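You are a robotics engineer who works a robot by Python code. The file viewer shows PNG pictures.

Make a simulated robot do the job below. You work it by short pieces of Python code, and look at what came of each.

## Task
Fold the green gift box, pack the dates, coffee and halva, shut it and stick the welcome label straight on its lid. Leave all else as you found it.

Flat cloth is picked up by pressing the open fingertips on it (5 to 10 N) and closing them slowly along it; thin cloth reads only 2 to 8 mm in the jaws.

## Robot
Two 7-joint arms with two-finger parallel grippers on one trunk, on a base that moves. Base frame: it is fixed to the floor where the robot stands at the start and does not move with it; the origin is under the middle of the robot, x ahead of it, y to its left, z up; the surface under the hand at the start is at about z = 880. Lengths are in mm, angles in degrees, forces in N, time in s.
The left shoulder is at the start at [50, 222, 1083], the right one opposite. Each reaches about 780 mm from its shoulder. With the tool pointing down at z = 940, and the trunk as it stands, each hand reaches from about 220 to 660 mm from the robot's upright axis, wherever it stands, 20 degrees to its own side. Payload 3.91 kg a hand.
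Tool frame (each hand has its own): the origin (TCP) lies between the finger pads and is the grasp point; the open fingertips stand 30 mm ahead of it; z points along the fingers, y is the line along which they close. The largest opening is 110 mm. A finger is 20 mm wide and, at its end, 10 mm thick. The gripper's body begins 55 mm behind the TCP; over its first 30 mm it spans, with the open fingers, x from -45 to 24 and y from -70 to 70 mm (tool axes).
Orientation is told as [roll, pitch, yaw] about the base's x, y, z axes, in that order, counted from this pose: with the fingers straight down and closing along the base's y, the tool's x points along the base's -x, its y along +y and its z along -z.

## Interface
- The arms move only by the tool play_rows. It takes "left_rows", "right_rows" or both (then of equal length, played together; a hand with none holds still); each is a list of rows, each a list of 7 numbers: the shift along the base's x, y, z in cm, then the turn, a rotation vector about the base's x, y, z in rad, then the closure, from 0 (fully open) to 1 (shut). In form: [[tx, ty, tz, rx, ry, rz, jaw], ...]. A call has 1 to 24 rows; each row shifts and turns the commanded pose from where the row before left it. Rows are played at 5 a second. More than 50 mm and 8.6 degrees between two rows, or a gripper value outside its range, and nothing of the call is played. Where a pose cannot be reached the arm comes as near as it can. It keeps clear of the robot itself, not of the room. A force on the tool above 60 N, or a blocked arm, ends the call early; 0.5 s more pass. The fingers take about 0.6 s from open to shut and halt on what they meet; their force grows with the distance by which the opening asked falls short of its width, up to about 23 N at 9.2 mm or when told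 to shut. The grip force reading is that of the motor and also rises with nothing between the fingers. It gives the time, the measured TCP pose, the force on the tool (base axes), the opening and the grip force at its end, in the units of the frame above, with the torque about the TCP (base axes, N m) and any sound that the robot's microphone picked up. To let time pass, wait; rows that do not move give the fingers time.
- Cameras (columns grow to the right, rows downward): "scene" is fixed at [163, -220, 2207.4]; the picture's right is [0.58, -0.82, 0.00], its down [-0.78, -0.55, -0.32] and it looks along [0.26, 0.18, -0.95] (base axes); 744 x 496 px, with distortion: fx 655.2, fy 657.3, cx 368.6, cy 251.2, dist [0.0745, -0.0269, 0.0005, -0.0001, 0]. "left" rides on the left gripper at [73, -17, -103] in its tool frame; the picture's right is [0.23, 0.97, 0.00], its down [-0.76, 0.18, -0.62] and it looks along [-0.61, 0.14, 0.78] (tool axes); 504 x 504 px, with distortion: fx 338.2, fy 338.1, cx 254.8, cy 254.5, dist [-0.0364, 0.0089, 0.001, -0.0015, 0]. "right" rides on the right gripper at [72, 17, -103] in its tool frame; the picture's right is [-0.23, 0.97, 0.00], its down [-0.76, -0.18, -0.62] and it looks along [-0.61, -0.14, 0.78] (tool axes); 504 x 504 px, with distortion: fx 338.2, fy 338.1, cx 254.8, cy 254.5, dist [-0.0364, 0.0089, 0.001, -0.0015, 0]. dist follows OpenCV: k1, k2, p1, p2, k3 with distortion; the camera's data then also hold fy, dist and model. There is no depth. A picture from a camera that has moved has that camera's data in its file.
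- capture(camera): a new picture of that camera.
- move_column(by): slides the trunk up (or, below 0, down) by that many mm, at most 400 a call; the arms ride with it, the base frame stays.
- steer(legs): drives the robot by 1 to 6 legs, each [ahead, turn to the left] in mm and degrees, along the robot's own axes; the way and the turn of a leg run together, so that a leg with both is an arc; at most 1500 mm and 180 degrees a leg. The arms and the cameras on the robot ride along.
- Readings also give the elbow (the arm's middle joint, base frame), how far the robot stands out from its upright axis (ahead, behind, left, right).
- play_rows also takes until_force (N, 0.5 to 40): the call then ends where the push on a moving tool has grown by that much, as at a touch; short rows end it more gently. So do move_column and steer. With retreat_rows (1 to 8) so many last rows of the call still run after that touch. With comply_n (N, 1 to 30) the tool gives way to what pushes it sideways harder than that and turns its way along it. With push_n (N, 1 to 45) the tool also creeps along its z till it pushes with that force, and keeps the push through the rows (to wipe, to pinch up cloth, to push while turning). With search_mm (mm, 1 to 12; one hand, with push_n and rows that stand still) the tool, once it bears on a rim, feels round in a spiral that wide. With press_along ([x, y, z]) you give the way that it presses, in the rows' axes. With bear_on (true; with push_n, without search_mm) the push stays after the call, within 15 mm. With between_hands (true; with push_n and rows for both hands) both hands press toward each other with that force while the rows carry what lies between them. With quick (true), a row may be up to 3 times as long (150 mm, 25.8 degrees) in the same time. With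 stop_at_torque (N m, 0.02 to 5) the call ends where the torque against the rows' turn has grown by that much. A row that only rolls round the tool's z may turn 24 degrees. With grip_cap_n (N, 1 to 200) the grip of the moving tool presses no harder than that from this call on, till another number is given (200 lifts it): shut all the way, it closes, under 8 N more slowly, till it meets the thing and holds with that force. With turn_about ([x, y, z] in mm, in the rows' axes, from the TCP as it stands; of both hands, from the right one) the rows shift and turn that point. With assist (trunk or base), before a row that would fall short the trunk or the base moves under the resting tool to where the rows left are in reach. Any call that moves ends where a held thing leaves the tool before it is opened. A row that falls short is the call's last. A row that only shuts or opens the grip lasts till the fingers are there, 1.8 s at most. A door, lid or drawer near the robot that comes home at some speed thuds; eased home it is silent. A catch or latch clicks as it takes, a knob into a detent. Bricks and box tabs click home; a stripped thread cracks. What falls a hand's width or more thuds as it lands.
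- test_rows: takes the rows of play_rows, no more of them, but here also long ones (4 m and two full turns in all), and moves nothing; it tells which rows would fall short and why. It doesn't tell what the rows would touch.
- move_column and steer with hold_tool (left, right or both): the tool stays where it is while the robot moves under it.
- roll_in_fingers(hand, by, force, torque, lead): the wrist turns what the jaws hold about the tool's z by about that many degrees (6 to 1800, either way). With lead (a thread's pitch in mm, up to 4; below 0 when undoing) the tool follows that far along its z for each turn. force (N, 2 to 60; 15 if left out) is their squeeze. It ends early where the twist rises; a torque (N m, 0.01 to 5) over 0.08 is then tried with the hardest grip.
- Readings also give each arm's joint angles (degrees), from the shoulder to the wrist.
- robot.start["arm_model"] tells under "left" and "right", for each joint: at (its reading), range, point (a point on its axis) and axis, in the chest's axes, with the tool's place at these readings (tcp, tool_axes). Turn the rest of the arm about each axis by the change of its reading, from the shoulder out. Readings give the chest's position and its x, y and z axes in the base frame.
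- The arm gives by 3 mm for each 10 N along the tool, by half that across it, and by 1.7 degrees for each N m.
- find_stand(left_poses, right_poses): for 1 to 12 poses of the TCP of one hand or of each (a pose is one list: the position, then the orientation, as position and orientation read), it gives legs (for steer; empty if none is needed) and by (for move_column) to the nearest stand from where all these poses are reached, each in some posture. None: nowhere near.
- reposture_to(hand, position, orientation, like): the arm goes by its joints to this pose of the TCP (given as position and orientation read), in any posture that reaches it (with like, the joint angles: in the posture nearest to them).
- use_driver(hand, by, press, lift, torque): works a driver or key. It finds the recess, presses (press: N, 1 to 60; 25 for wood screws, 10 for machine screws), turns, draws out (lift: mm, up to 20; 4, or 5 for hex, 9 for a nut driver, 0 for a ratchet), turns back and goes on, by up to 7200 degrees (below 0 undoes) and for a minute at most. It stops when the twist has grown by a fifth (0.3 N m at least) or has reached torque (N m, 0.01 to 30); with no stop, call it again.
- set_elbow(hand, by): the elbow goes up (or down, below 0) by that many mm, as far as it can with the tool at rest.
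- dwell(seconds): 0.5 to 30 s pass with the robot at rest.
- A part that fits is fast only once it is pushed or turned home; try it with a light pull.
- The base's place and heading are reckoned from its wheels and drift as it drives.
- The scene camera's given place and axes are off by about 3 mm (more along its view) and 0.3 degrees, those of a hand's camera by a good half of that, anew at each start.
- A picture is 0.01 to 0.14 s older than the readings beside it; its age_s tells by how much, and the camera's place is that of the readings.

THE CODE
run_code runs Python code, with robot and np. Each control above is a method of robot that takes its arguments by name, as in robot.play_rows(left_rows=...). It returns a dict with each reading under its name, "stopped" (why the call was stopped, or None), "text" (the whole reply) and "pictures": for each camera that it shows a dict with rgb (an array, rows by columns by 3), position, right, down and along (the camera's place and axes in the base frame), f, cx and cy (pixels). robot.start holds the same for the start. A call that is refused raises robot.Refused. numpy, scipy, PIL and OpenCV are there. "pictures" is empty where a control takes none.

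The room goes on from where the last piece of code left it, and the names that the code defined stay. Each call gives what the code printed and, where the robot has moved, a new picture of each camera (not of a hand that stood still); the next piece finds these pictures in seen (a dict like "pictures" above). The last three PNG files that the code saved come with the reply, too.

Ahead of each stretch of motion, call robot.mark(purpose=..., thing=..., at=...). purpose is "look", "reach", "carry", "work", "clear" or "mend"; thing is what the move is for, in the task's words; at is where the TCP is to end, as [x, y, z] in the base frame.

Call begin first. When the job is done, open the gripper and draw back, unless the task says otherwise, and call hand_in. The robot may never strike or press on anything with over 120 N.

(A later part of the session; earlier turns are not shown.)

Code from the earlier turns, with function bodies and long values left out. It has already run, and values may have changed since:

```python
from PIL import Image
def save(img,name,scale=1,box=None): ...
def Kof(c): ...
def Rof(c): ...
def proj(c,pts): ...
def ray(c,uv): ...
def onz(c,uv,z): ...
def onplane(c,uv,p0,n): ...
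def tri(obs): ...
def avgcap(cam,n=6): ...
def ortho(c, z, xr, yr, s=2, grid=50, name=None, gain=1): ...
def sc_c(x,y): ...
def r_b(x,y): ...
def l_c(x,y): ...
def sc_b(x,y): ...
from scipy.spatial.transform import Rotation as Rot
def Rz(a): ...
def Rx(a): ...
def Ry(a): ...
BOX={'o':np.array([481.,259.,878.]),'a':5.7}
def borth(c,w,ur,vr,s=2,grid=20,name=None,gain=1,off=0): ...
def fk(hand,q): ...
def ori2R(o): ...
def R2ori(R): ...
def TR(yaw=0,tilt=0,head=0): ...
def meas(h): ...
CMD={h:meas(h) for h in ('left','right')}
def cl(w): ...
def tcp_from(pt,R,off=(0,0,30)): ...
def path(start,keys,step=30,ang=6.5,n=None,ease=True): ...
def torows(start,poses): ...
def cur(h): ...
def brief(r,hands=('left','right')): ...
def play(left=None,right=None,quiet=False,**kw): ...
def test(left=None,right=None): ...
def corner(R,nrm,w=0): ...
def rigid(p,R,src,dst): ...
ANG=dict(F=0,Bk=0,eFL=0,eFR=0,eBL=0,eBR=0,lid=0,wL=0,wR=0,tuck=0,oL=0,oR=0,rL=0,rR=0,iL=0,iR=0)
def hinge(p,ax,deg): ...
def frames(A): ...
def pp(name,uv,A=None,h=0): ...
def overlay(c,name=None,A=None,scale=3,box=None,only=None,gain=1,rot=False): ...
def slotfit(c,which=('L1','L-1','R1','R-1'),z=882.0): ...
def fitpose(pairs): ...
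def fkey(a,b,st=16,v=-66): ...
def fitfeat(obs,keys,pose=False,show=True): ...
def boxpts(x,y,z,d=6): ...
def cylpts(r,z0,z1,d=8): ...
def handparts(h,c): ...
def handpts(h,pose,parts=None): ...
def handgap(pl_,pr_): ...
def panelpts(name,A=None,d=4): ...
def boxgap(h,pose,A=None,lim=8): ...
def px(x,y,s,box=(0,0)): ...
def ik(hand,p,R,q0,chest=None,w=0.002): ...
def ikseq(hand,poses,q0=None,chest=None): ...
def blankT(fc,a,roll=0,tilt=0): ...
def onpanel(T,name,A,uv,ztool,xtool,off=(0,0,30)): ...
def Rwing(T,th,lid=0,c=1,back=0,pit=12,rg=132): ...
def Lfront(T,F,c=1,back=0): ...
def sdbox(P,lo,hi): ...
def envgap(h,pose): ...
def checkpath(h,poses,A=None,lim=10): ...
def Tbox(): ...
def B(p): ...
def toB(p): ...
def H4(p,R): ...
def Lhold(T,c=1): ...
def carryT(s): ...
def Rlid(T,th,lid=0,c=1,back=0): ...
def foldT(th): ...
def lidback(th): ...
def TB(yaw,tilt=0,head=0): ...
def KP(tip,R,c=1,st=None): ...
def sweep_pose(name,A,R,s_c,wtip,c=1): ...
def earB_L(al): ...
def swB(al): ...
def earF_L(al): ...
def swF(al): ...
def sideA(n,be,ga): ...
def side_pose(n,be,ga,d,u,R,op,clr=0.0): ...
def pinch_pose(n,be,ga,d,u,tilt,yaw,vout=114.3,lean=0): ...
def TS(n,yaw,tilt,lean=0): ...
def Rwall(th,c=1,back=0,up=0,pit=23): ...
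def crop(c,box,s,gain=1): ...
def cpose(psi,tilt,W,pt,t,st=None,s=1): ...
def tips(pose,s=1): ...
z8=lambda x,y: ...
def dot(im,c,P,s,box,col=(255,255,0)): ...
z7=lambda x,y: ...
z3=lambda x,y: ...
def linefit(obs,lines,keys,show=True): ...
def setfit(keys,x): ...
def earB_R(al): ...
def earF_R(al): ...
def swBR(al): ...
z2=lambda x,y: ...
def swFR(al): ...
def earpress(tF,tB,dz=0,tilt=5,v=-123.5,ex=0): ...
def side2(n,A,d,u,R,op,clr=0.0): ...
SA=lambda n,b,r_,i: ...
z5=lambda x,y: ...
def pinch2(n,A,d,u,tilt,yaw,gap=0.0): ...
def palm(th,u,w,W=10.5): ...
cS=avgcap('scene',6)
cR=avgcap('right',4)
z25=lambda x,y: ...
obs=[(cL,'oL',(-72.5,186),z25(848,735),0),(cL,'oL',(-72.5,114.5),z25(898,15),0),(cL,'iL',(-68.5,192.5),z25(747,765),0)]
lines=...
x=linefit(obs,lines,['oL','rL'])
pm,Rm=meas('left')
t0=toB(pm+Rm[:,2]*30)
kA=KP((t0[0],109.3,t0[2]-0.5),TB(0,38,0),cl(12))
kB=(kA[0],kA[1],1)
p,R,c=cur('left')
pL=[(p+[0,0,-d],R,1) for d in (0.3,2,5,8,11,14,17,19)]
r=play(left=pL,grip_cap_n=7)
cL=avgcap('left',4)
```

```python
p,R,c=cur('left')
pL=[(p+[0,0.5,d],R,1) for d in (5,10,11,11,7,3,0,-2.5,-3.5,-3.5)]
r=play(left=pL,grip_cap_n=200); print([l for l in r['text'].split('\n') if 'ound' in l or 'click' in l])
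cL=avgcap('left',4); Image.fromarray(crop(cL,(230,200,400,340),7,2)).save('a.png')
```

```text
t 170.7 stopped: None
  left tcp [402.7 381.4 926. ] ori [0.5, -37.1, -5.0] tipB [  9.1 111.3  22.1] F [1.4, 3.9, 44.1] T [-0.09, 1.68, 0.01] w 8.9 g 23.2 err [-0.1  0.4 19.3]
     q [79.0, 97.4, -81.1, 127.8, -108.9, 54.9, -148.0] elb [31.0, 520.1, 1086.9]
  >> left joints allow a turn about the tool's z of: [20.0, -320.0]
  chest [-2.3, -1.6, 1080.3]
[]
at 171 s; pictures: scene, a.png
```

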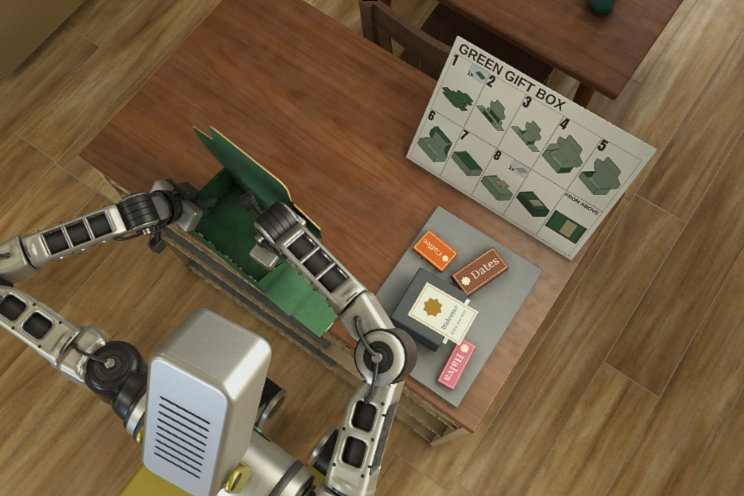

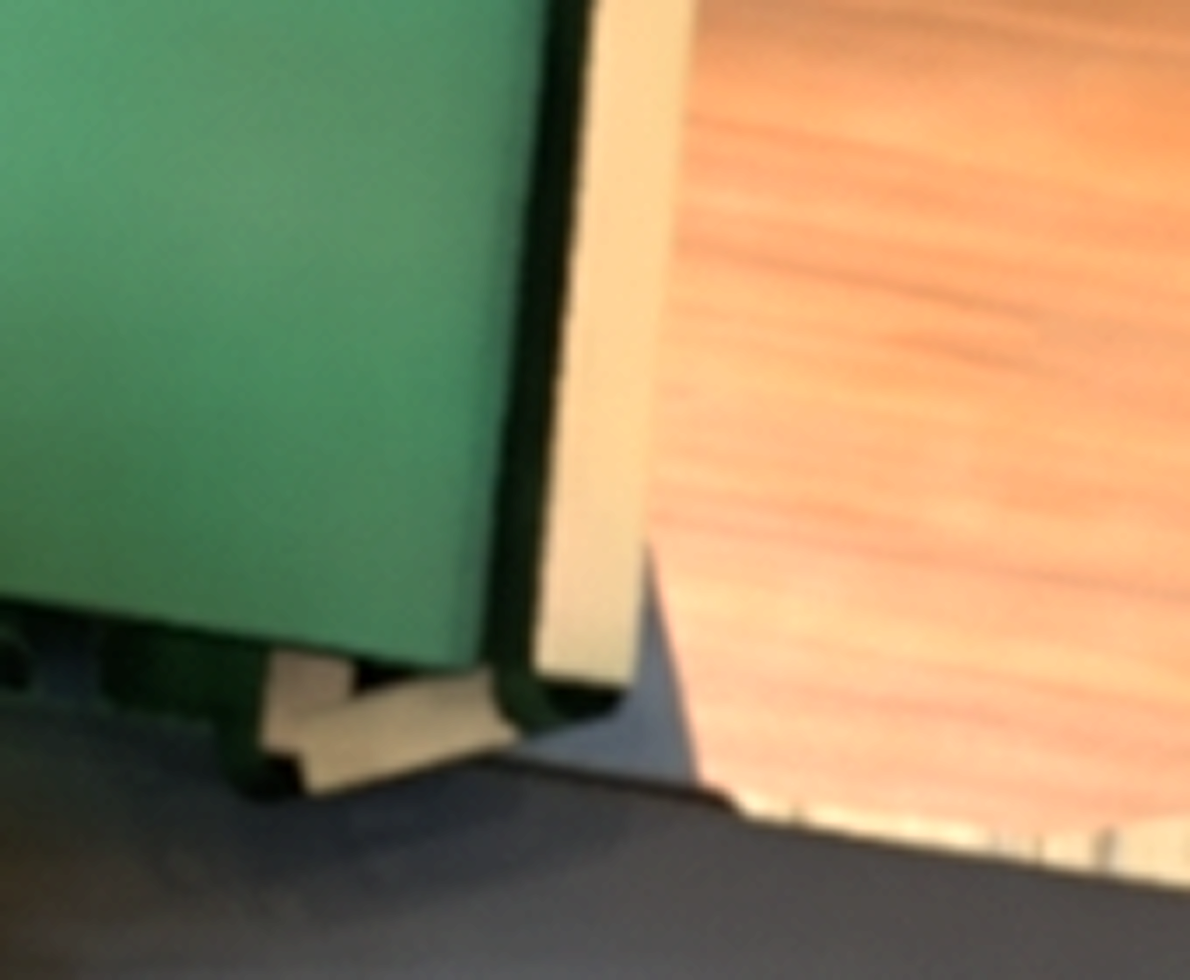

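```python
p,R,c=cur('left')
r=play(left=[(p+[0,0.3,d],R,1) for d in (8,16,19.5,19.5,19.5)])
cL=avgcap('left',3); im1=crop(cL,(250,260,350,330),7,2)
p,R,c=cur('left')
r=play(left=[(p+[0,0.3,-d],R,1) for d in (6,12,17,20.5,22,22)]); print([l for l in r['text'].split('\n') if 'ound' in l or 'click' in l])
cL=avgcap('left',3); Image.fromarray(np.hstack([im1,crop(cL,(250,260,350,330),7,2)])).save('a.png')
```

```text
t 171.8 stopped: None
  left tcp [402.7 381.5 926.1] ori [0.0, -37.0, -4.5] tipB [  9.  111.3  22.1] F [-1.1, 1.0, 4.9] T [-0.1, 0.6, -0.04] w 8.9 g 22.8 err [-0.1  0.2 -0.1]
     q [79.0, 97.6, -80.6, 128.1, -108.6, 55.4, -147.7] elb [31.7, 520.9, 1087.6]
  >> left joints allow a turn about the tool's z of: [20.0, -320.0]
  chest [0.8, -0.2, 1080.6]
t 173.1 stopped: None
  left tcp [402.7 381.4 926. ] ori [0.3, -37.0, -5.0] tipB [  9.  111.2  22. ] F [1.3, 5.7, 48.5] T [-0.11, 1.9, -0.01] w 8.9 g 23.1 err [-0.1 -0.2 21.8]
     q [78.2, 97.4, -80.3, 127.6, -108.6, 54.9, -148.1] elb [32.8, 521.0, 1087.7]
  >> left joints allow a turn about the tool's z of: [20.0, -320.0]
  chest [-2.8, -1.5, 1081.2]
[]
at 173 s; pictures: scene, a.png
```

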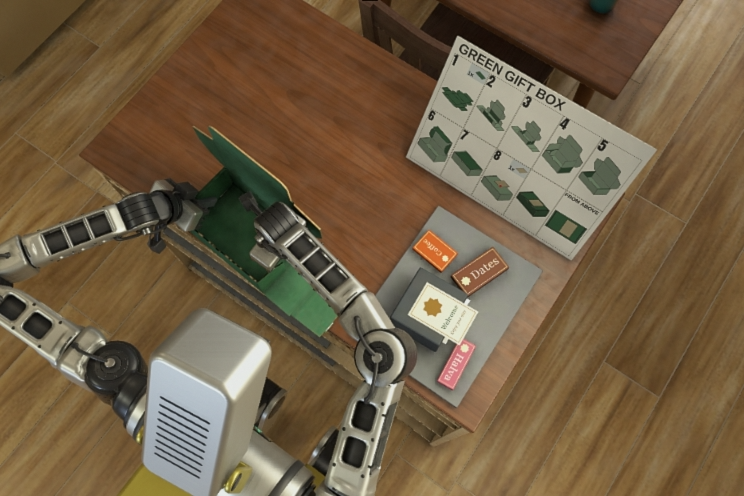

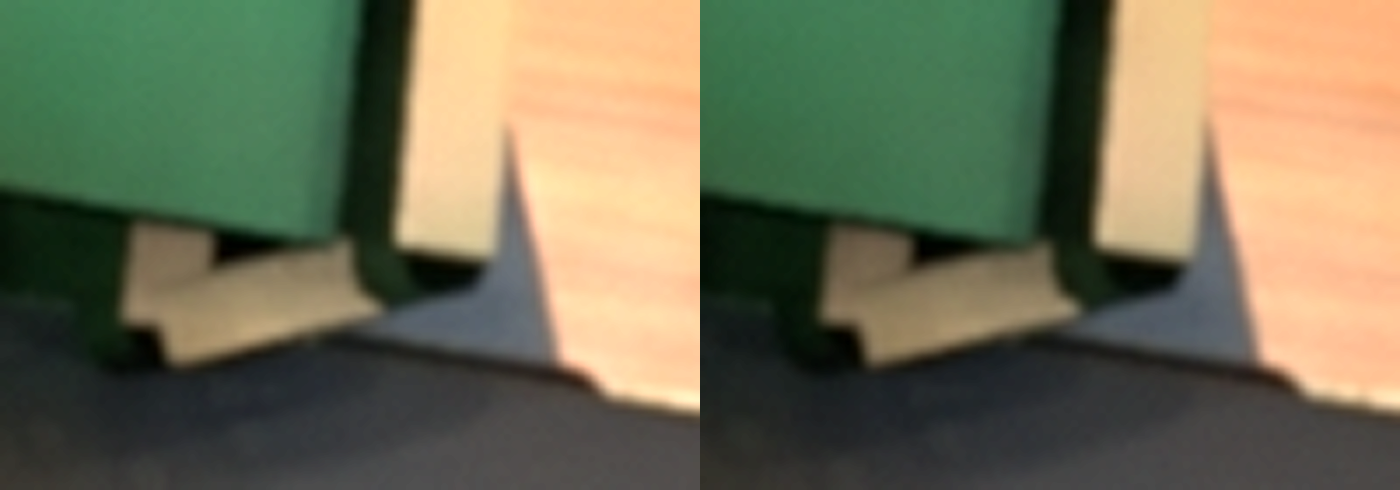

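```python
p,R,c=cur('left')
r=play(left=[(p+[0,0.3,d],R,1) for d in (9,17,21)])
pr,Rr,cr=cur('right')
kV=KP((-2,-5,58),TB(-90,56,90),cl(10))
keys=[(pr+[0,0,16],Rr,cr,14),KP((0,-62,88),TB(-90,30,90),cl(30)),kV]
pR=path(cur('right'),keys,ang=7.5)
checkpath('right',pR[2:],lim=8); print(min(handgap(cur('left'),k) for k in pR)); ikseq('right',keys)
print(robot.test_rows(right_rows=torows(CMD['right'],pR))['text'])
cam=kV[0]+kV[1]@np.array([72,17,-103]); print(toB(cam))
for P in ((37,105,3),(-37,105,3)):
    d=kV[1].T@(B(P)-cam); print(np.linalg.norm(d),254.8+338*(d@[-0.23,0.97,0])/(d@[-0.61,-0.14,0.78]),254.5+338*(d@[-0.76,-0.18,-0.62])/(d@[-0.61,-0.14,0.78]))
```

```text
t 174.0 stopped: None
  left tcp [402.7 381.4 926. ] ori [0.1, -36.9, -4.8] tipB [  9.  111.1  22. ] F [-1.6, -1.5, 7.3] T [-0.04, 0.65, -0.02] w 8.9 g 23.3 err [-0.1 -0.5  0.8]
     q [78.2, 97.6, -79.9, 128.0, -108.4, 55.2, -147.9] elb [30.0, 520.8, 1088.2]
  >> left joints allow a turn about the tool's z of: [20.0, -320.0]
  chest [-1.7, -0.9, 1080.2]
0 [('body', 'lid', 7.6), ('body', 'wR', 4.9)]
1 [('body', 'wR', 6.6)]
6 [('body', 'F', 7.8), ('body', 'eBR', 6.0)]
7 [('body', 'F', 6.8), ('body', 'eFR', 4.1), ('body', 'eBR', 1.3)]
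right 8 {'stand': 131, 'table': 50, 'tray': 146, 'card': 314}
(57.6, 'body', 'finger')
[110. -13. -96.  66. -66.  81. -13.] err 0.0 elb [ 317. -137. 1178.] wr [ 396.  140. 1178.]
[106.  -4. -93.  80. -72.  59.  -3.] err 0.0 elb [ 333. -185. 1159.] wr [ 390.   98. 1159.]
[ 91.  -0. -95.  86. -89.  29.   1.] err 0.0 elb [ 346. -202. 1086.] wr [ 386.   83. 1061.]
every row is in reach
[ 15.  -75.  192.1]
261.9713601415179 305.11903318903273 79.02341359808224
266.1747424801926 202.00849133858944 105.31845909203707
at 174 s; pictures: scene
```

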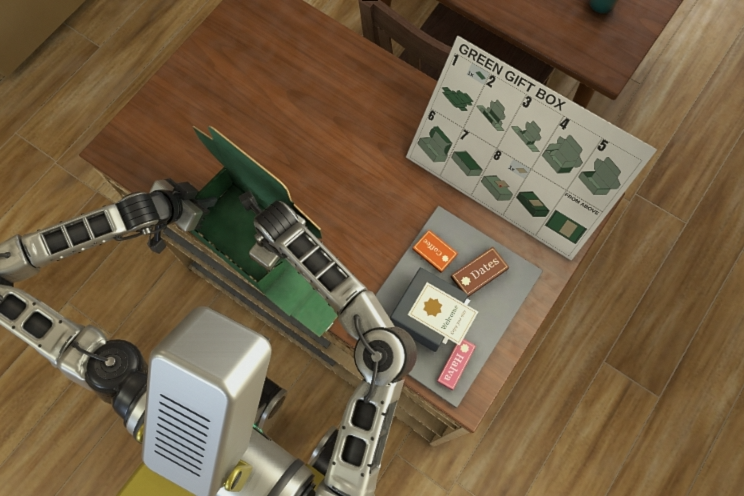

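```python
kV=KP((-2,18,48),TB(-90,50,90),cl(10))
keys=[(pr+[-2,0,16],Rr,cr,14),KP((-3,-50,84),TB(-90,28,90),cl(30)),kV]
pR=path(cur('right'),keys,ang=7.5)
checkpath('right',pR[2:],dict(ANG,eFR=85,eBR=90),lim=8); print(min(handgap(cur('left'),k) for k in pR))
t=robot.test_rows(right_rows=torows(CMD['right'],pR))['text']; print(t)
if 'every' in t:
    robot.mark(purpose='look',thing='green gift box: left tabs',at=[float(x) for x in kV[0]])
    r=play(right=pR); brief(r,('left',))
    cR=avgcap('right',12); Image.fromarray(crop(cR,(140,30,380,190),5.5,2.2)).save('a.png')
```

```text
0 [('body', 'wR', 7.3)]
6 [('body', 'F', 6.9)]
right 7 {'stand': 167, 'table': 40, 'tray': 175, 'card': 318}
(47.6, 'body', 'finger')
every row is in reach
t 176.8 stopped: None
  right tcp [402.5 264.8 951.3] ori [0.4, 50.7, -94.7] tipB [ 0.2 18.1 52.3] F [-0.2, 0.0, 0.4] T [0.0, -0.02, -0.01] w 10.9 g 0.1 err [ 1.9 -0.2  4. ]
     q [94.0, -7.2, -96.3, 77.7, -83.8, 33.6, -1.3] elb [341.7, -163.3, 1099.7]
  >> right joints allow a turn about the tool's z of: [250.0, -170.0]
  chest [-1.5, -0.7, 1080.7]
t 176.8 stopped: None
  left tcp [402.7 381.7 926.2] ori [0.1, -37.0, -4.6] tipB [  9.  111.5  22.2] F [-2.0, -1.0, 8.7] T [-0.07, 0.67, 0.03] w 8.9 g 23.1 err [-0.1 -0.2  1. ]
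     q [78.1, 97.6, -79.9, 128.1, -108.6, 55.2, -147.6] elb [30.0, 520.8, 1088.2]
  >> right joints allow a turn about the tool's z of: [250.0, -170.0]
  chest [-1.5, -0.7, 1080.7]
at 177 s; pictures: scene, right, a.png
```

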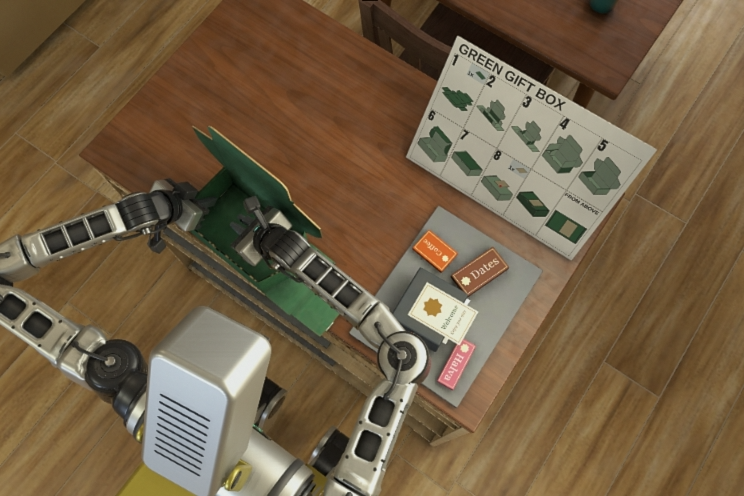

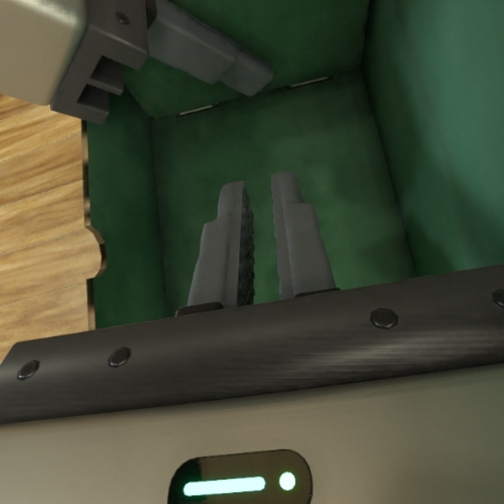

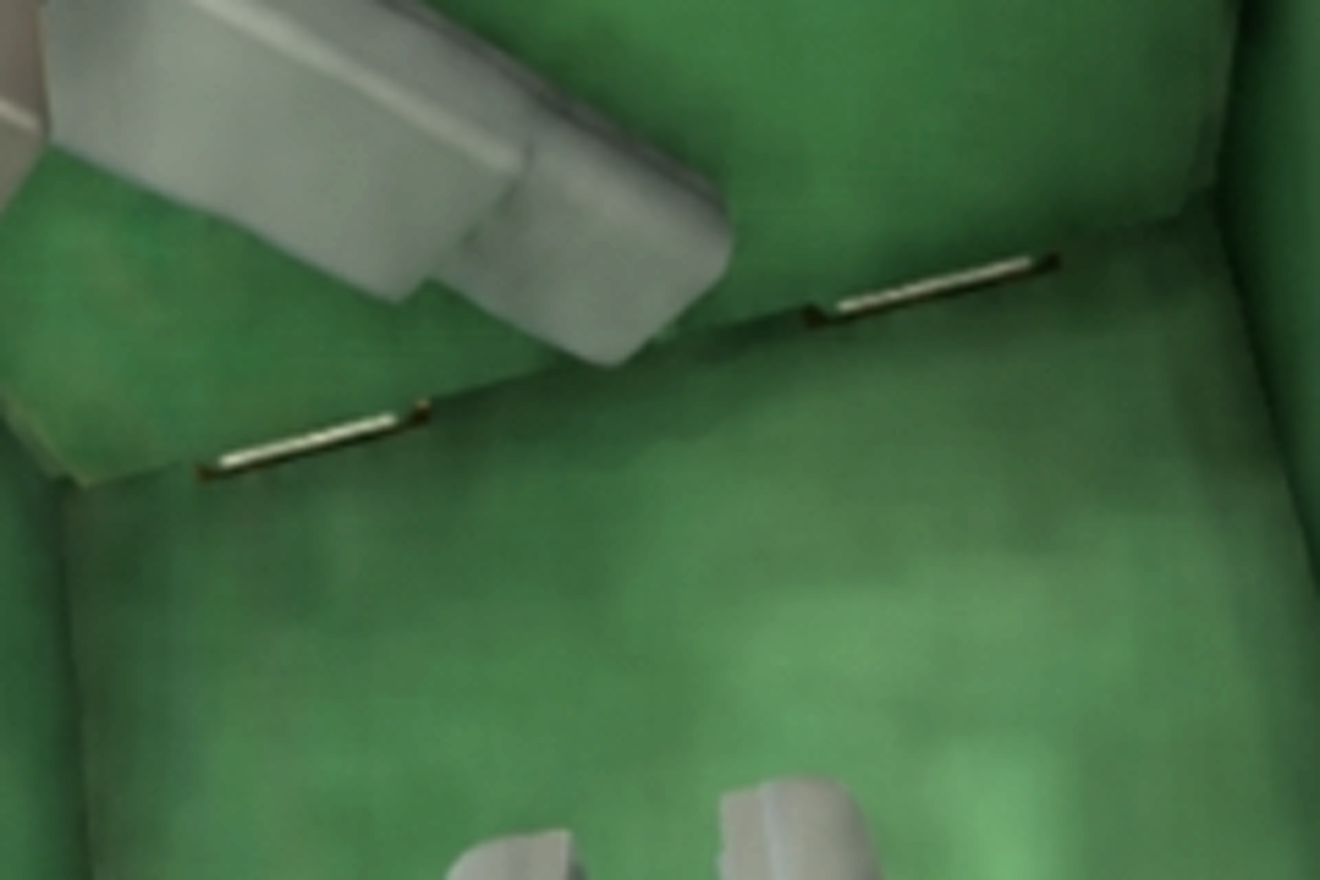

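```python
z55=lambda x,y: px(x,y,5.5,(140,30,380,190))
obs=[(cR,'base',(-52,104.3),z55(200,480),1.25),(cR,'base',(-23,104.3),z55(432,419),1.25),(cR,'base',(23,104.3),z55(808,328),1.25),(cR,'base',(52,104.3),z55(1060,266),1.25)]
lines=[(cR,'F',(-143.5,110.5),(-143.5,-110.5),(87,160),0),(cR,'F',(-143.5,110.5),(-143.5,-110.5),(91,320),0)]
x=linefit(obs,lines,['F']); BOXL=(BOX['o'].copy(),BOX['a']); setfit(['F'],x)
overlay(cR,'a.png',None,scale=2.5,box=(0,0,504,340),only=['base','slot','F','Bk','iL','rL','oL'],gain=1.8)
CMD['right']=meas('right')
def rimpress(w,tilt=74,head=80,u=18,v=108.5):
    R=TB(head-180,tilt,head); return (tcp_from(B((u,v,w)),R,(-10,0,30)),R,1)
k=rimpress(77); print(R2ori(k[1]),toB(k[0]+k[1]@[10,0,30]),toB(k[0]+k[1]@[-10,0,30]))
keys=[KP((8,62,92),TB(-96,64,84),1),rimpress(86),rimpress(68)]
pR=path(cur('right'),keys[:2]); checkpath('right',pR+[rimpress(74)],dict(ANG,eFR=85,eBR=90),lim=8); print(min(handgap(cur('left'),k) for k in pR+[rimpress(74)])); ikseq('right',keys)
print(robot.test_rows(right_rows=torows(CMD['right'],pR+[keys[2]]))['text'])
```

```text
{'F': 91.5, 'x': 407.5, 'y': 273.2, 'a': -4.9} res [ 0.3 -0.6 -0.3  0.2  0.3 -0.  -0.2  0.5 -0.6  0.5]
[   0.    74.  -104.9] [ 19.  113.9  96.2] [ 18.  108.5  77. ]
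0 [('body', 'F', 6.0)]
3 [('body', 'lid', 6.7)]
4 [('body', 'lid', 5.2)]
5 [('body', 'Bk', 7.7), ('body', 'lid', 4.4), ('finger', 'rL', 7.3), ('finger', 'iL', 8.0)]
6 [('body', 'F', 5.1), ('body', 'Bk', 7.2), ('body', 'lid', 4.4), ('finger', 'eBL', 7.3), ('finger', 'oL', 3.0), ('finger', 'rL', 0.8), ('finger', 'iL', 0.4)]
right 7 {'stand': 169, 'table': 56, 'tray': 173, 'card': 321}
(1.2, 'body', 'body')
[  92.  -12.  -95.   73. -100.   22.   14.] err 0.0 elb [ 336. -144. 1089.] wr [ 383.  140. 1068.]
[  81.  -20.  -89.   62. -120.   17.   22.] err 0.0 elb [ 319. -104. 1040.] wr [ 381.  178. 1036.]
[  79.  -20.  -90.   61. -122.   16.   22.] err 0.0 elb [ 317. -103. 1029.] wr [ 381.  178. 1018.]
every row is in reach
at 177 s; pictures: scene, a.png
```

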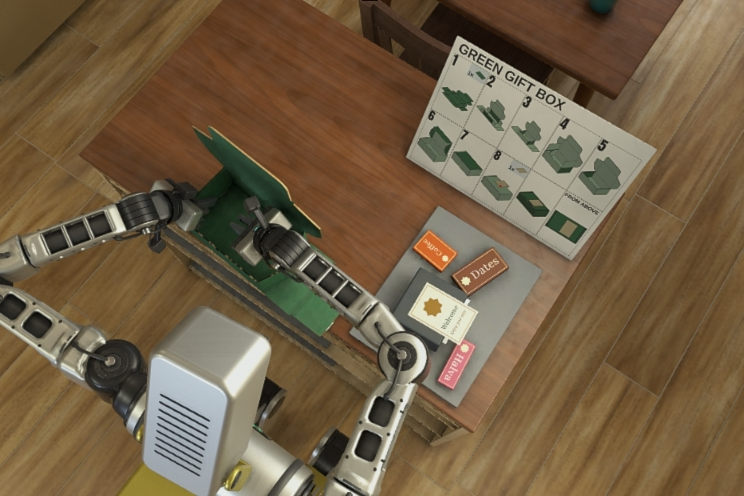

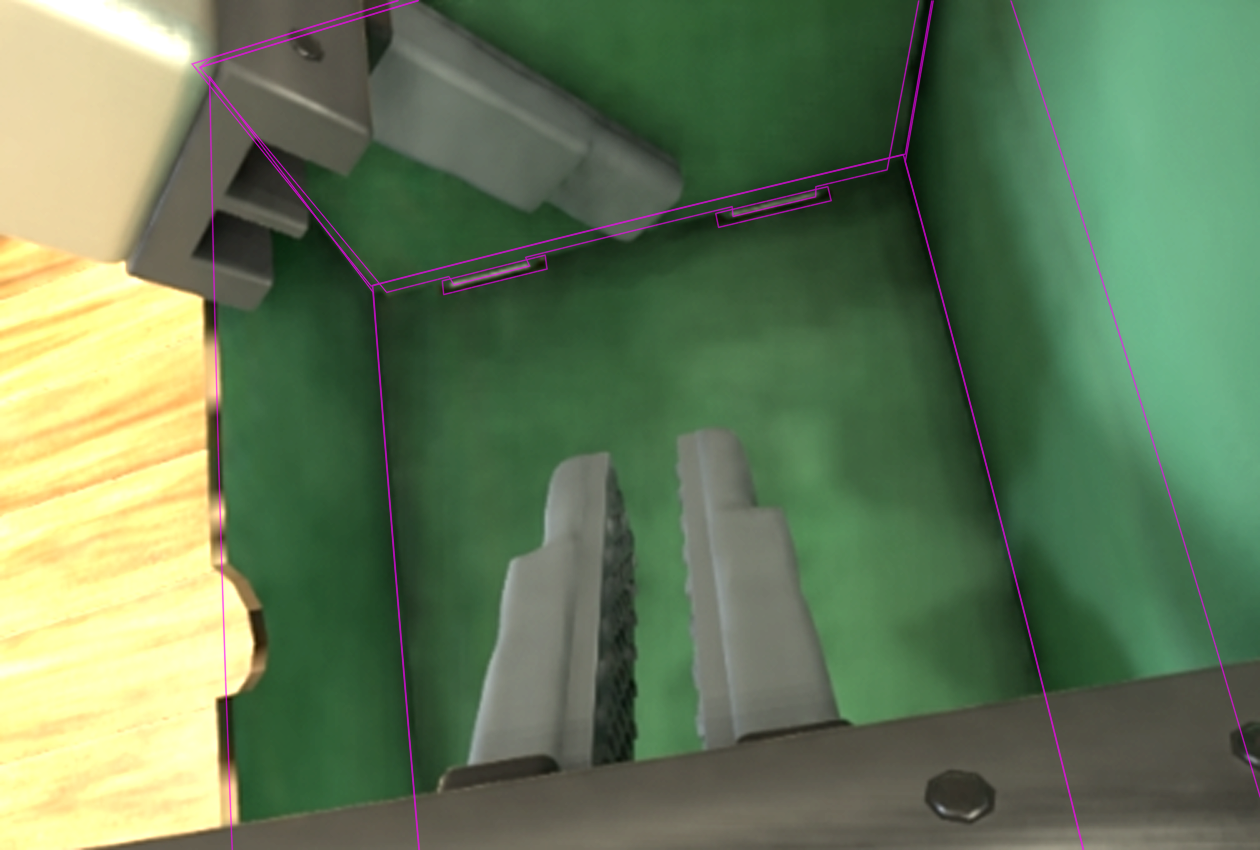

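```python
p,R,c=cur('left'); piv=p+R@np.array([0,0,-5.])
Q=Rz(-4.8)@Rx(3.4)@Rz(4.8)
def rolled(t,dz):
    Qt=Rot.from_rotvec(Rot.from_matrix(Q).as_rotvec()*t).as_matrix(); return (piv+Qt@(p-piv)+[0,0.3*t,-dz],Qt@R,1)
robot.mark(purpose='work',thing='green gift box: left tabs',at=[float(x) for x in p])
r=play(left=[rolled(0.5,2),rolled(1,4),rolled(1,8),rolled(1,13),rolled(1,17),rolled(1,19),rolled(1,19)]); print([l for l in r['text'].split('\n') if 'ound' in l or 'click' in l])
cR=avgcap('right',8); Image.fromarray(crop(cR,(140,30,380,190),5.5,2.2)).save('a.png')
cL=avgcap('left',3); Image.fromarray(crop(cL,(230,240,400,340),6,2)).save('b.png')
```

```text
t 178.2 stopped: None
  left tcp [402.9 379.9 924. ] ori [2.6, -36.9, -6.9] tipB [  4.4 106.7  20. ] F [4.9, 5.1, 45.2] T [-0.78, 2.19, -0.17] w 9.6 g 23.0 err [ 0.1 -2.5 17.8]
     q [77.1, 97.1, -79.5, 128.2, -110.5, 55.6, -147.9] elb [34.8, 519.1, 1089.8]
  >> left joints allow a turn about the tool's z of: [30.0, -310.0]
  >> heard: click, click
  chest [-1.7, -3.3, 1081.5]
['heard: click, click']
at 178 s; pictures: scene, a.png, b.png
```

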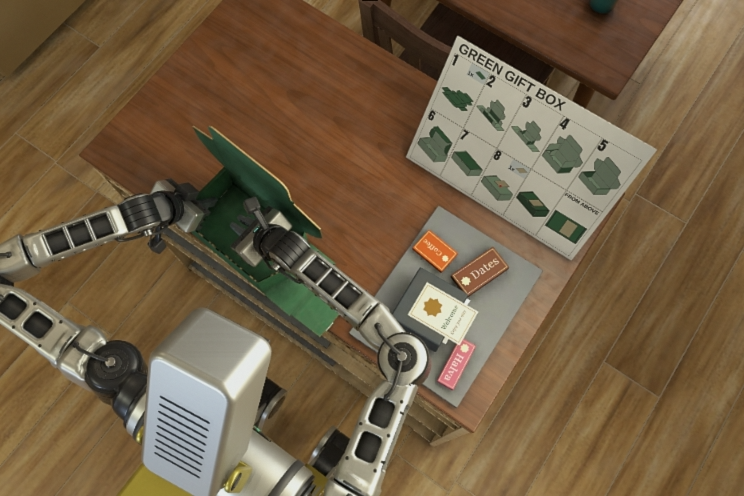

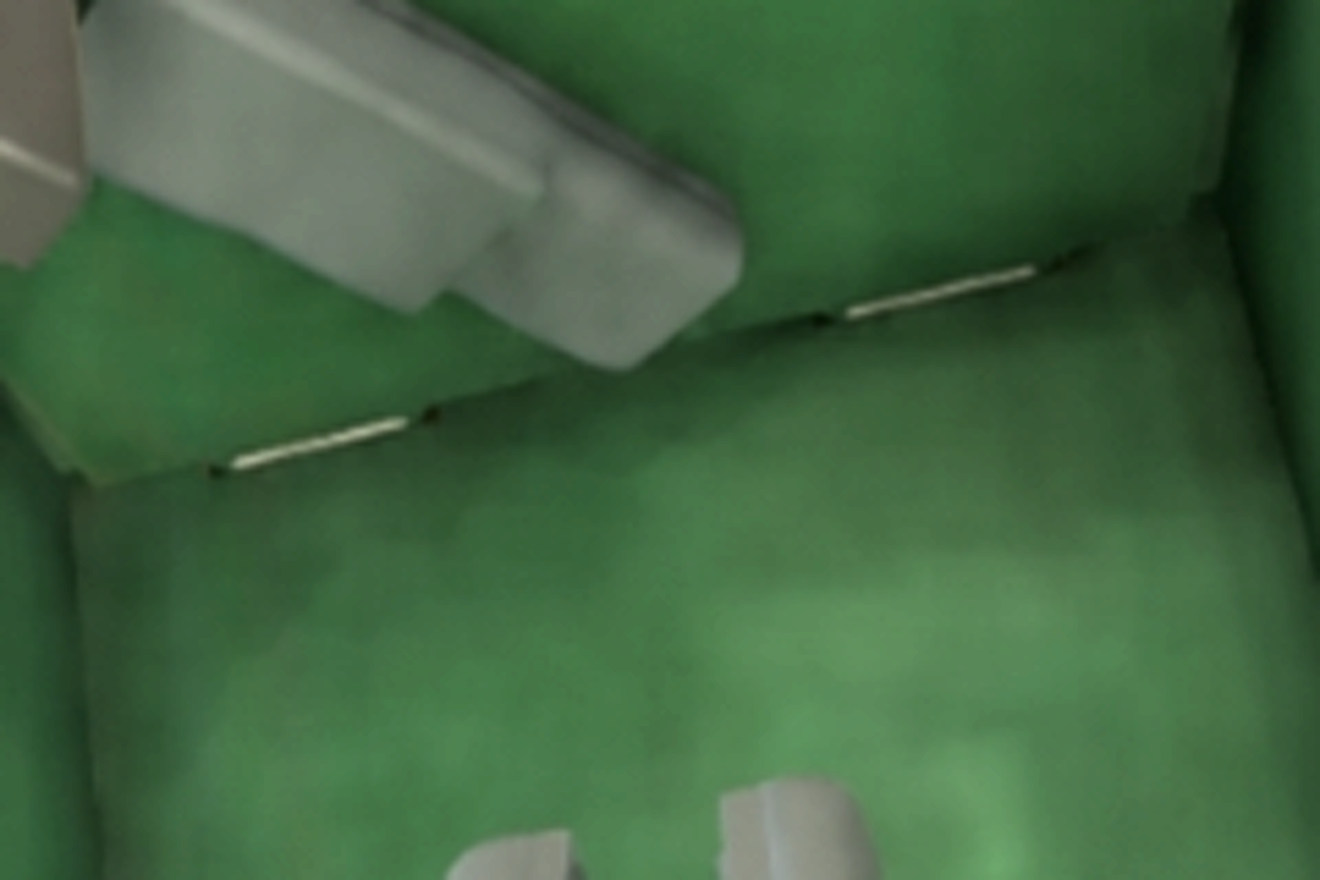

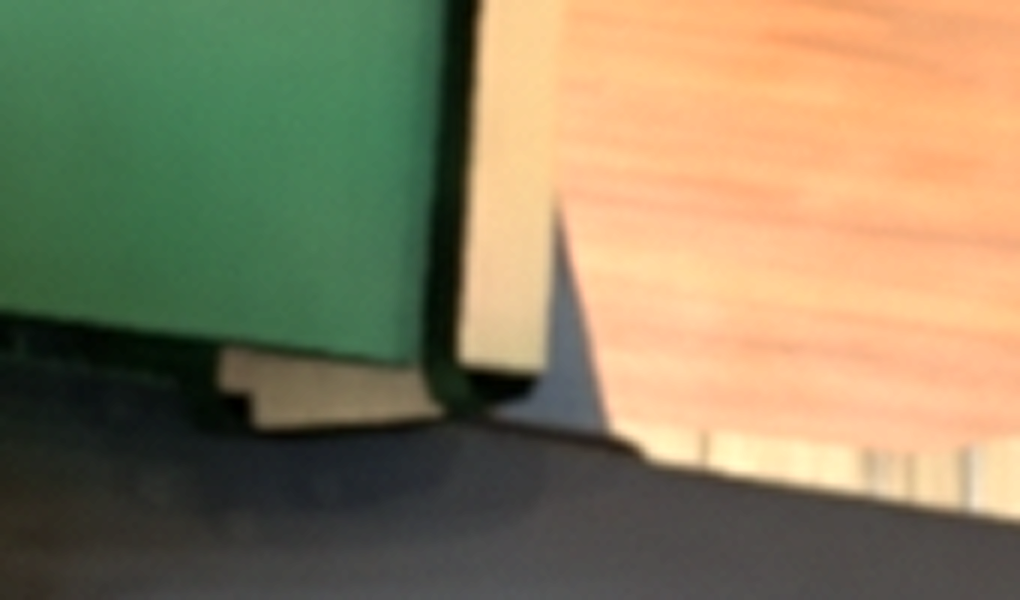

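```python
pm,_=meas('left')
r=play(left=[rolled(0.7,12),rolled(0.3,4),(p+[0,-1.5,-3.5],R,1),(p+[0,-1.5,-3.5],R,1)])
for nm in ('LS','LS2'):
    print(nm)
    for e in globals()[nm]:
        k=e[0] if isinstance(e[0],tuple) else e
        try: print('  ',(k[0]+k[1][:,2]*30-[390.5,268.5,880]).round(0),np.round(R2ori(k[1]),0),round(110*(1-k[2])),({a:round(e[1][a]) for a in ('oL','rL','iL')} if isinstance(e[0],tuple) else ''))
        except Exception as ex: print(e)
cS=avgcap('scene',6); overlay(cS,'b.png',dict(ANG,eFR=80,eBR=80),scale=5,box=(130,100,380,345),gain=1.3)
```

```text
t 179.1 stopped: None
  left tcp [402.3 380.6 925.2] ori [0.6, -37.2, -4.8] tipB [  3.8 106.9  21.3] F [-0.2, 1.7, 13.1] T [0.1, 0.8, -0.08] w 9.0 g 23.1 err [-0.5  0.2  3.5]
     q [77.1, 97.7, -79.2, 128.4, -109.3, 54.9, -147.2] elb [30.7, 521.9, 1085.7]
  >> left joints allow a turn about the tool's z of: [20.0, -320.0]
  chest [-0.7, -0.7, 1080.4]
LS
   [-70. 252. -39.] [-0. 30. 91.] 0 {'oL': 0, 'rL': 0, 'iL': 0}
   [-70. 254.  -9.] [-0. 30. 91.] 0 {'oL': 6, 'rL': 2, 'iL': 2}
   [-68. 250.  19.] [-1. 30. 89.] 0 {'oL': 14, 'rL': 6, 'iL': 6}
   [-62. 237.  49.] [-8. 29. 77.] 0 {'oL': 24, 'rL': 8, 'iL': 8}
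   [-53. 217.  78.] [-16.  24.  60.] 0 {'oL': 36, 'rL': 12, 'iL': 12}
   [-42. 188. 102.] [-21.  16.  42.] 0 {'oL': 50, 'rL': 14, 'iL': 14}
   [-35. 160. 115.] [-23.   7.  26.] 10 {'oL': 64, 'rL': 16, 'iL': 16}
   [-26. 133. 115.] [-24.  -0.  13.] 28 {'oL': 78, 'rL': 19, 'iL': 19}
   [-17. 109. 105.] [-22.  -5.   4.] 44 {'oL': 90, 'rL': 22, 'iL': 22}
   [-11. 103.  91.] [-22.  -6.   1.] 52 {'oL': 90, 'rL': 31, 'iL': 31}
   [-7. 94. 79.] [-22.  -6.   1.] 51 {'oL': 90, 'rL': 40, 'iL': 40}
   [-7. 93. 64.] [-20.  -6.   2.] 52 {'oL': 90, 'rL': 50, 'iL': 50}
   [-7. 94. 50.] [-15.  -6.   2.] 48 {'oL': 90, 'rL': 60, 'iL': 60}
   [-8. 97. 37.] [-9. -6.  1.] 41 {'oL': 90, 'rL': 70, 'iL': 70}
   [ -8. 103.  26.] [-4. -6.  2.] 29 {'oL': 90, 'rL': 79, 'iL': 79}
   [ -8. 109.  21.] [ 0. -6.  2.] 17 {'oL': 90, 'rL': 86, 'iL': 86}
LS2
   [ -3. 100.  92.] [-22.  -6.   1.] 52 {'oL': 89, 'rL': 32, 'iL': 32}
   [-1. 91. 78.] [-22.  -6.   1.] 51 {'oL': 90, 'rL': 41, 'iL': 41}
   [-1. 90. 64.] [-20.  -6.   1.] 52 {'oL': 90, 'rL': 50, 'iL': 50}
   [-1. 91. 51.] [-15.  -6.   1.] 48 {'oL': 90, 'rL': 60, 'iL': 60}
   [-2. 95. 37.] [-9. -6.  1.] 41 {'oL': 90, 'rL': 70, 'iL': 70}
   [-2. 99. 27.] [-4. -6.  1.] 31 {'oL': 90, 'rL': 78, 'iL': 78}
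at 179 s; pictures: scene, b.png
```

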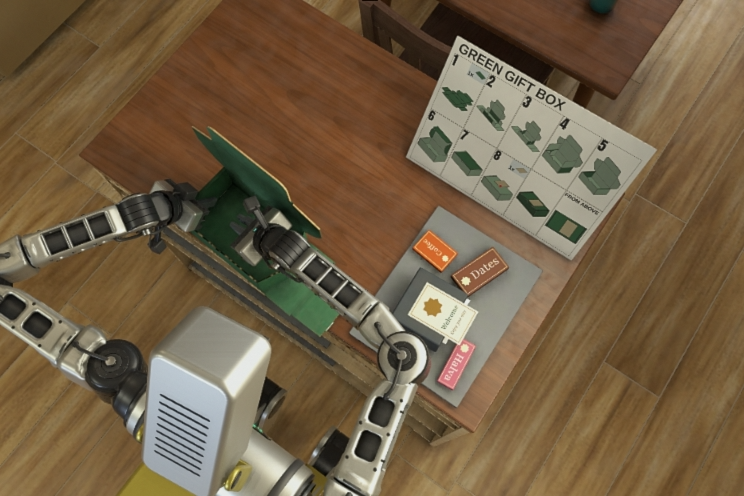

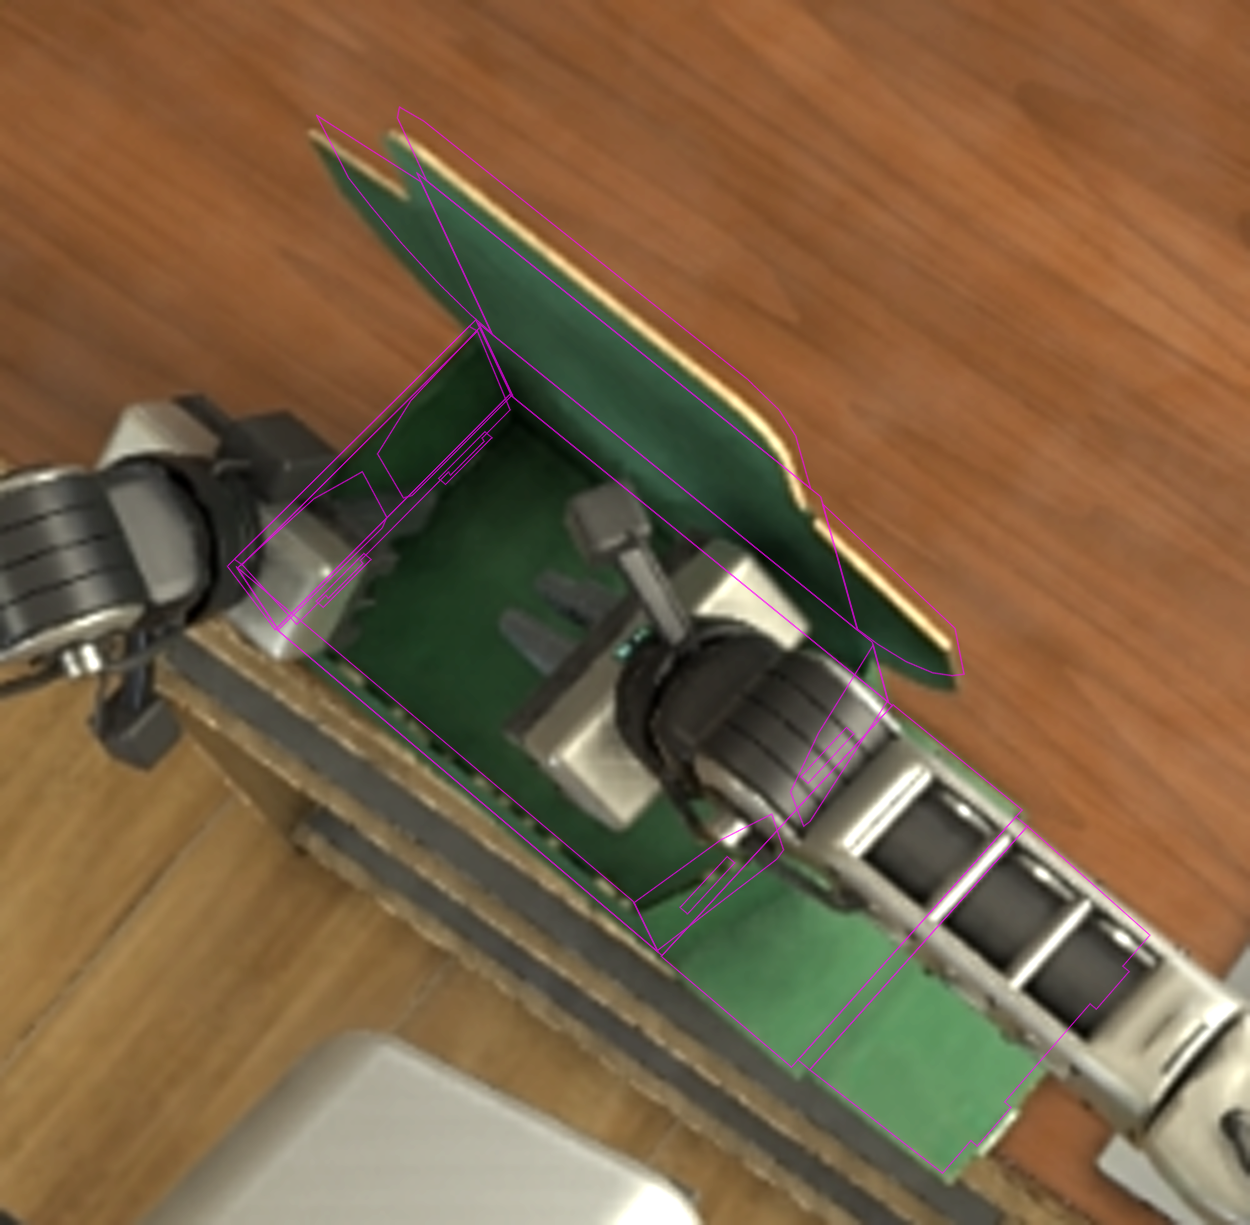

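```python
BOX['o'][:2]=(405.5,271.0); BOX['a']=-4.9
ANG.update(oL=90,rL=80,iL=100,F=90,Bk=90,eFR=66,eBR=75)
kE=KP((-2,-165,48),TB(-90,24,90),cl(44))
keys=[KP((-3,-35,88),TB(-90,44,90),cl(20)),KP((-3,-120,94),TB(-90,30,90),cl(40)),KP((-2,-160,80),TB(-90,25,90),cl(44)),kE]
pR=path(cur('right'),keys); checkpath('right',pR,lim=7)
t=robot.test_rows(right_rows=torows(CMD['right'],pR))['text']; print(t)
if 'every' in t:
    robot.mark(purpose='reach',thing='green gift box: right ears',at=[float(x) for x in kE[0]])
    r=play(right=pR)
    cR=avgcap('right',4); overlay(cR,'a.png',None,scale=2.5,box=(0,0,504,340),gain=1.4)
```

```text
right 9 {'stand': 106, 'table': 44, 'tray': 103, 'card': 320}
every row is in reach
t 181.4 stopped: None
  right tcp [389.1  92.7 956.2] ori [-0.3, 24.1, -94.9] tipB [  -1.3 -166.8   48.8] F [-0.5, -0.6, -0.1] T [0.03, -0.01, 0.0] w 44.5 g 0.1 err [ 0.7 -1.9  0.8]
     q [106.4, 12.4, -98.7, 98.6, -74.0, 58.8, -1.4] elb [332.4, -268.2, 1160.8]
  >> right joints allow a turn about the tool's z of: [240.0, -170.0]
  chest [-0.7, -0.7, 1080.6]
at 181 s; pictures: scene, right, a.png
```

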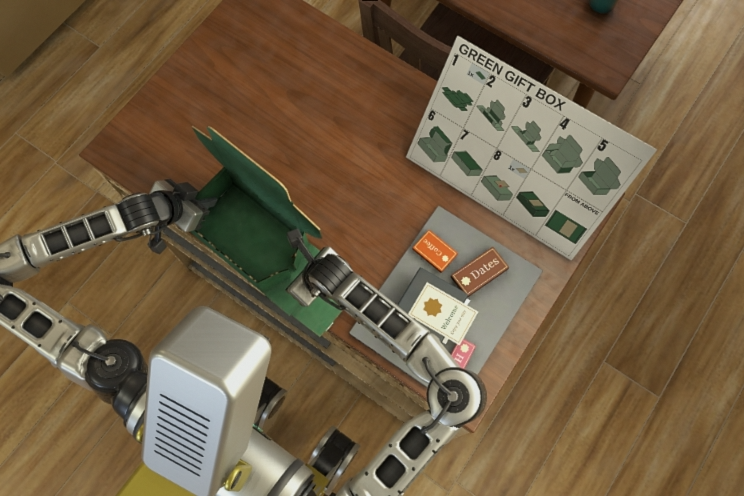

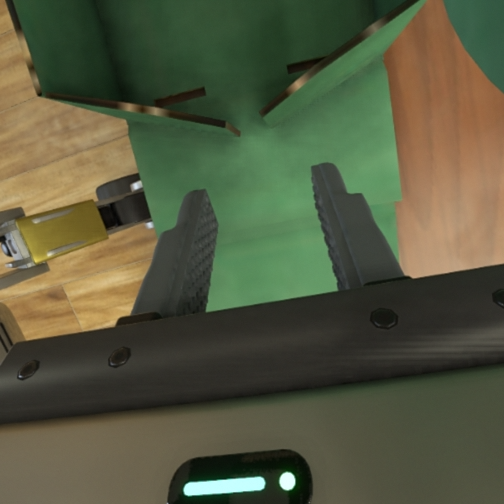

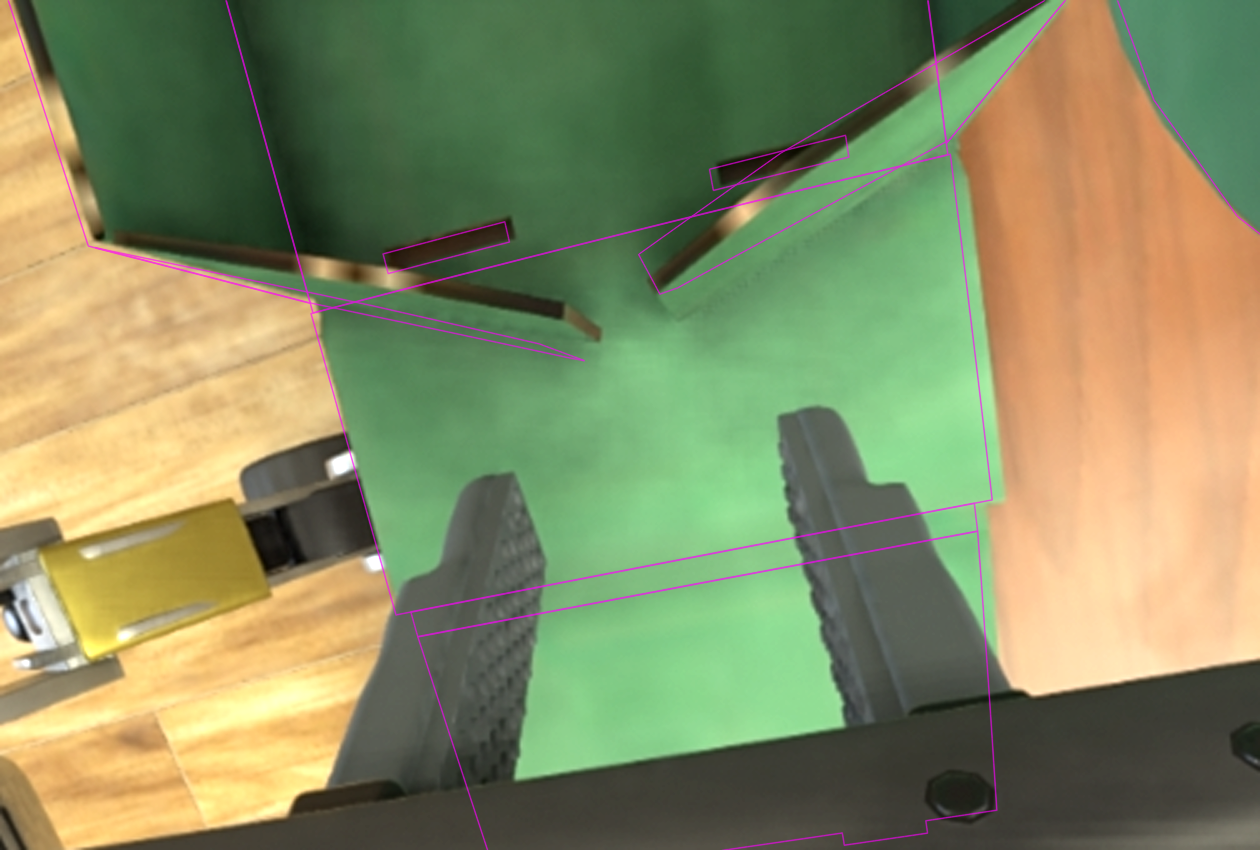

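```python
BOX['o'][:2]=(407.6,272.0); BOX['a']=-4.7
CMD['right']=meas('right')
keys=[KP((0,-135,42),TB(-90,24,90),cl(58),16),KP((0,-105,41),TB(-90,24,90),cl(62),14),KP((0,-84,41),TB(-90,24,90),cl(62),9)]
pR=path(cur('right'),keys); checkpath('right',pR[-1:],dict(ANG,eFR=139,eBR=139),lim=7); print(min(handgap(cur('left'),k) for k in pR))
robot.mark(purpose='work',thing='green gift box: right ears',at=[float(x) for x in keys[-1][0]])
r=play(right=pR)
cR=avgcap('right',4); overlay(cR,'a.png',dict(ANG,eFR=139,eBR=139),scale=2.5,box=(0,0,504,340),gain=1.4)
```

```text
0 [('finger', 'eFR', 0.1), ('finger', 'eBR', 0.4)]
right 1 {'stand': 178, 'table': 37, 'tray': 158, 'card': 314}
(106.5, 'body', 'cam')
t 183.4 stopped: None
  right tcp [400.7 177.4 949.3] ori [-0.2, 23.8, -95.0] tipB [  0.8 -82.7  41.9] F [-0.8, -1.6, 0.7] T [-0.08, 0.05, 0.01] w 61.3 g 0.0 err [1.  1.3 0.9]
     q [103.6, -4.2, -97.7, 79.9, -73.7, 60.2, -3.2] elb [337.4, -179.1, 1147.3]
  >> right joints allow a turn about the tool's z of: [210.0, -170.0]
  chest [-0.7, -0.8, 1080.7]
at 183 s; pictures: scene, right, a.png
```

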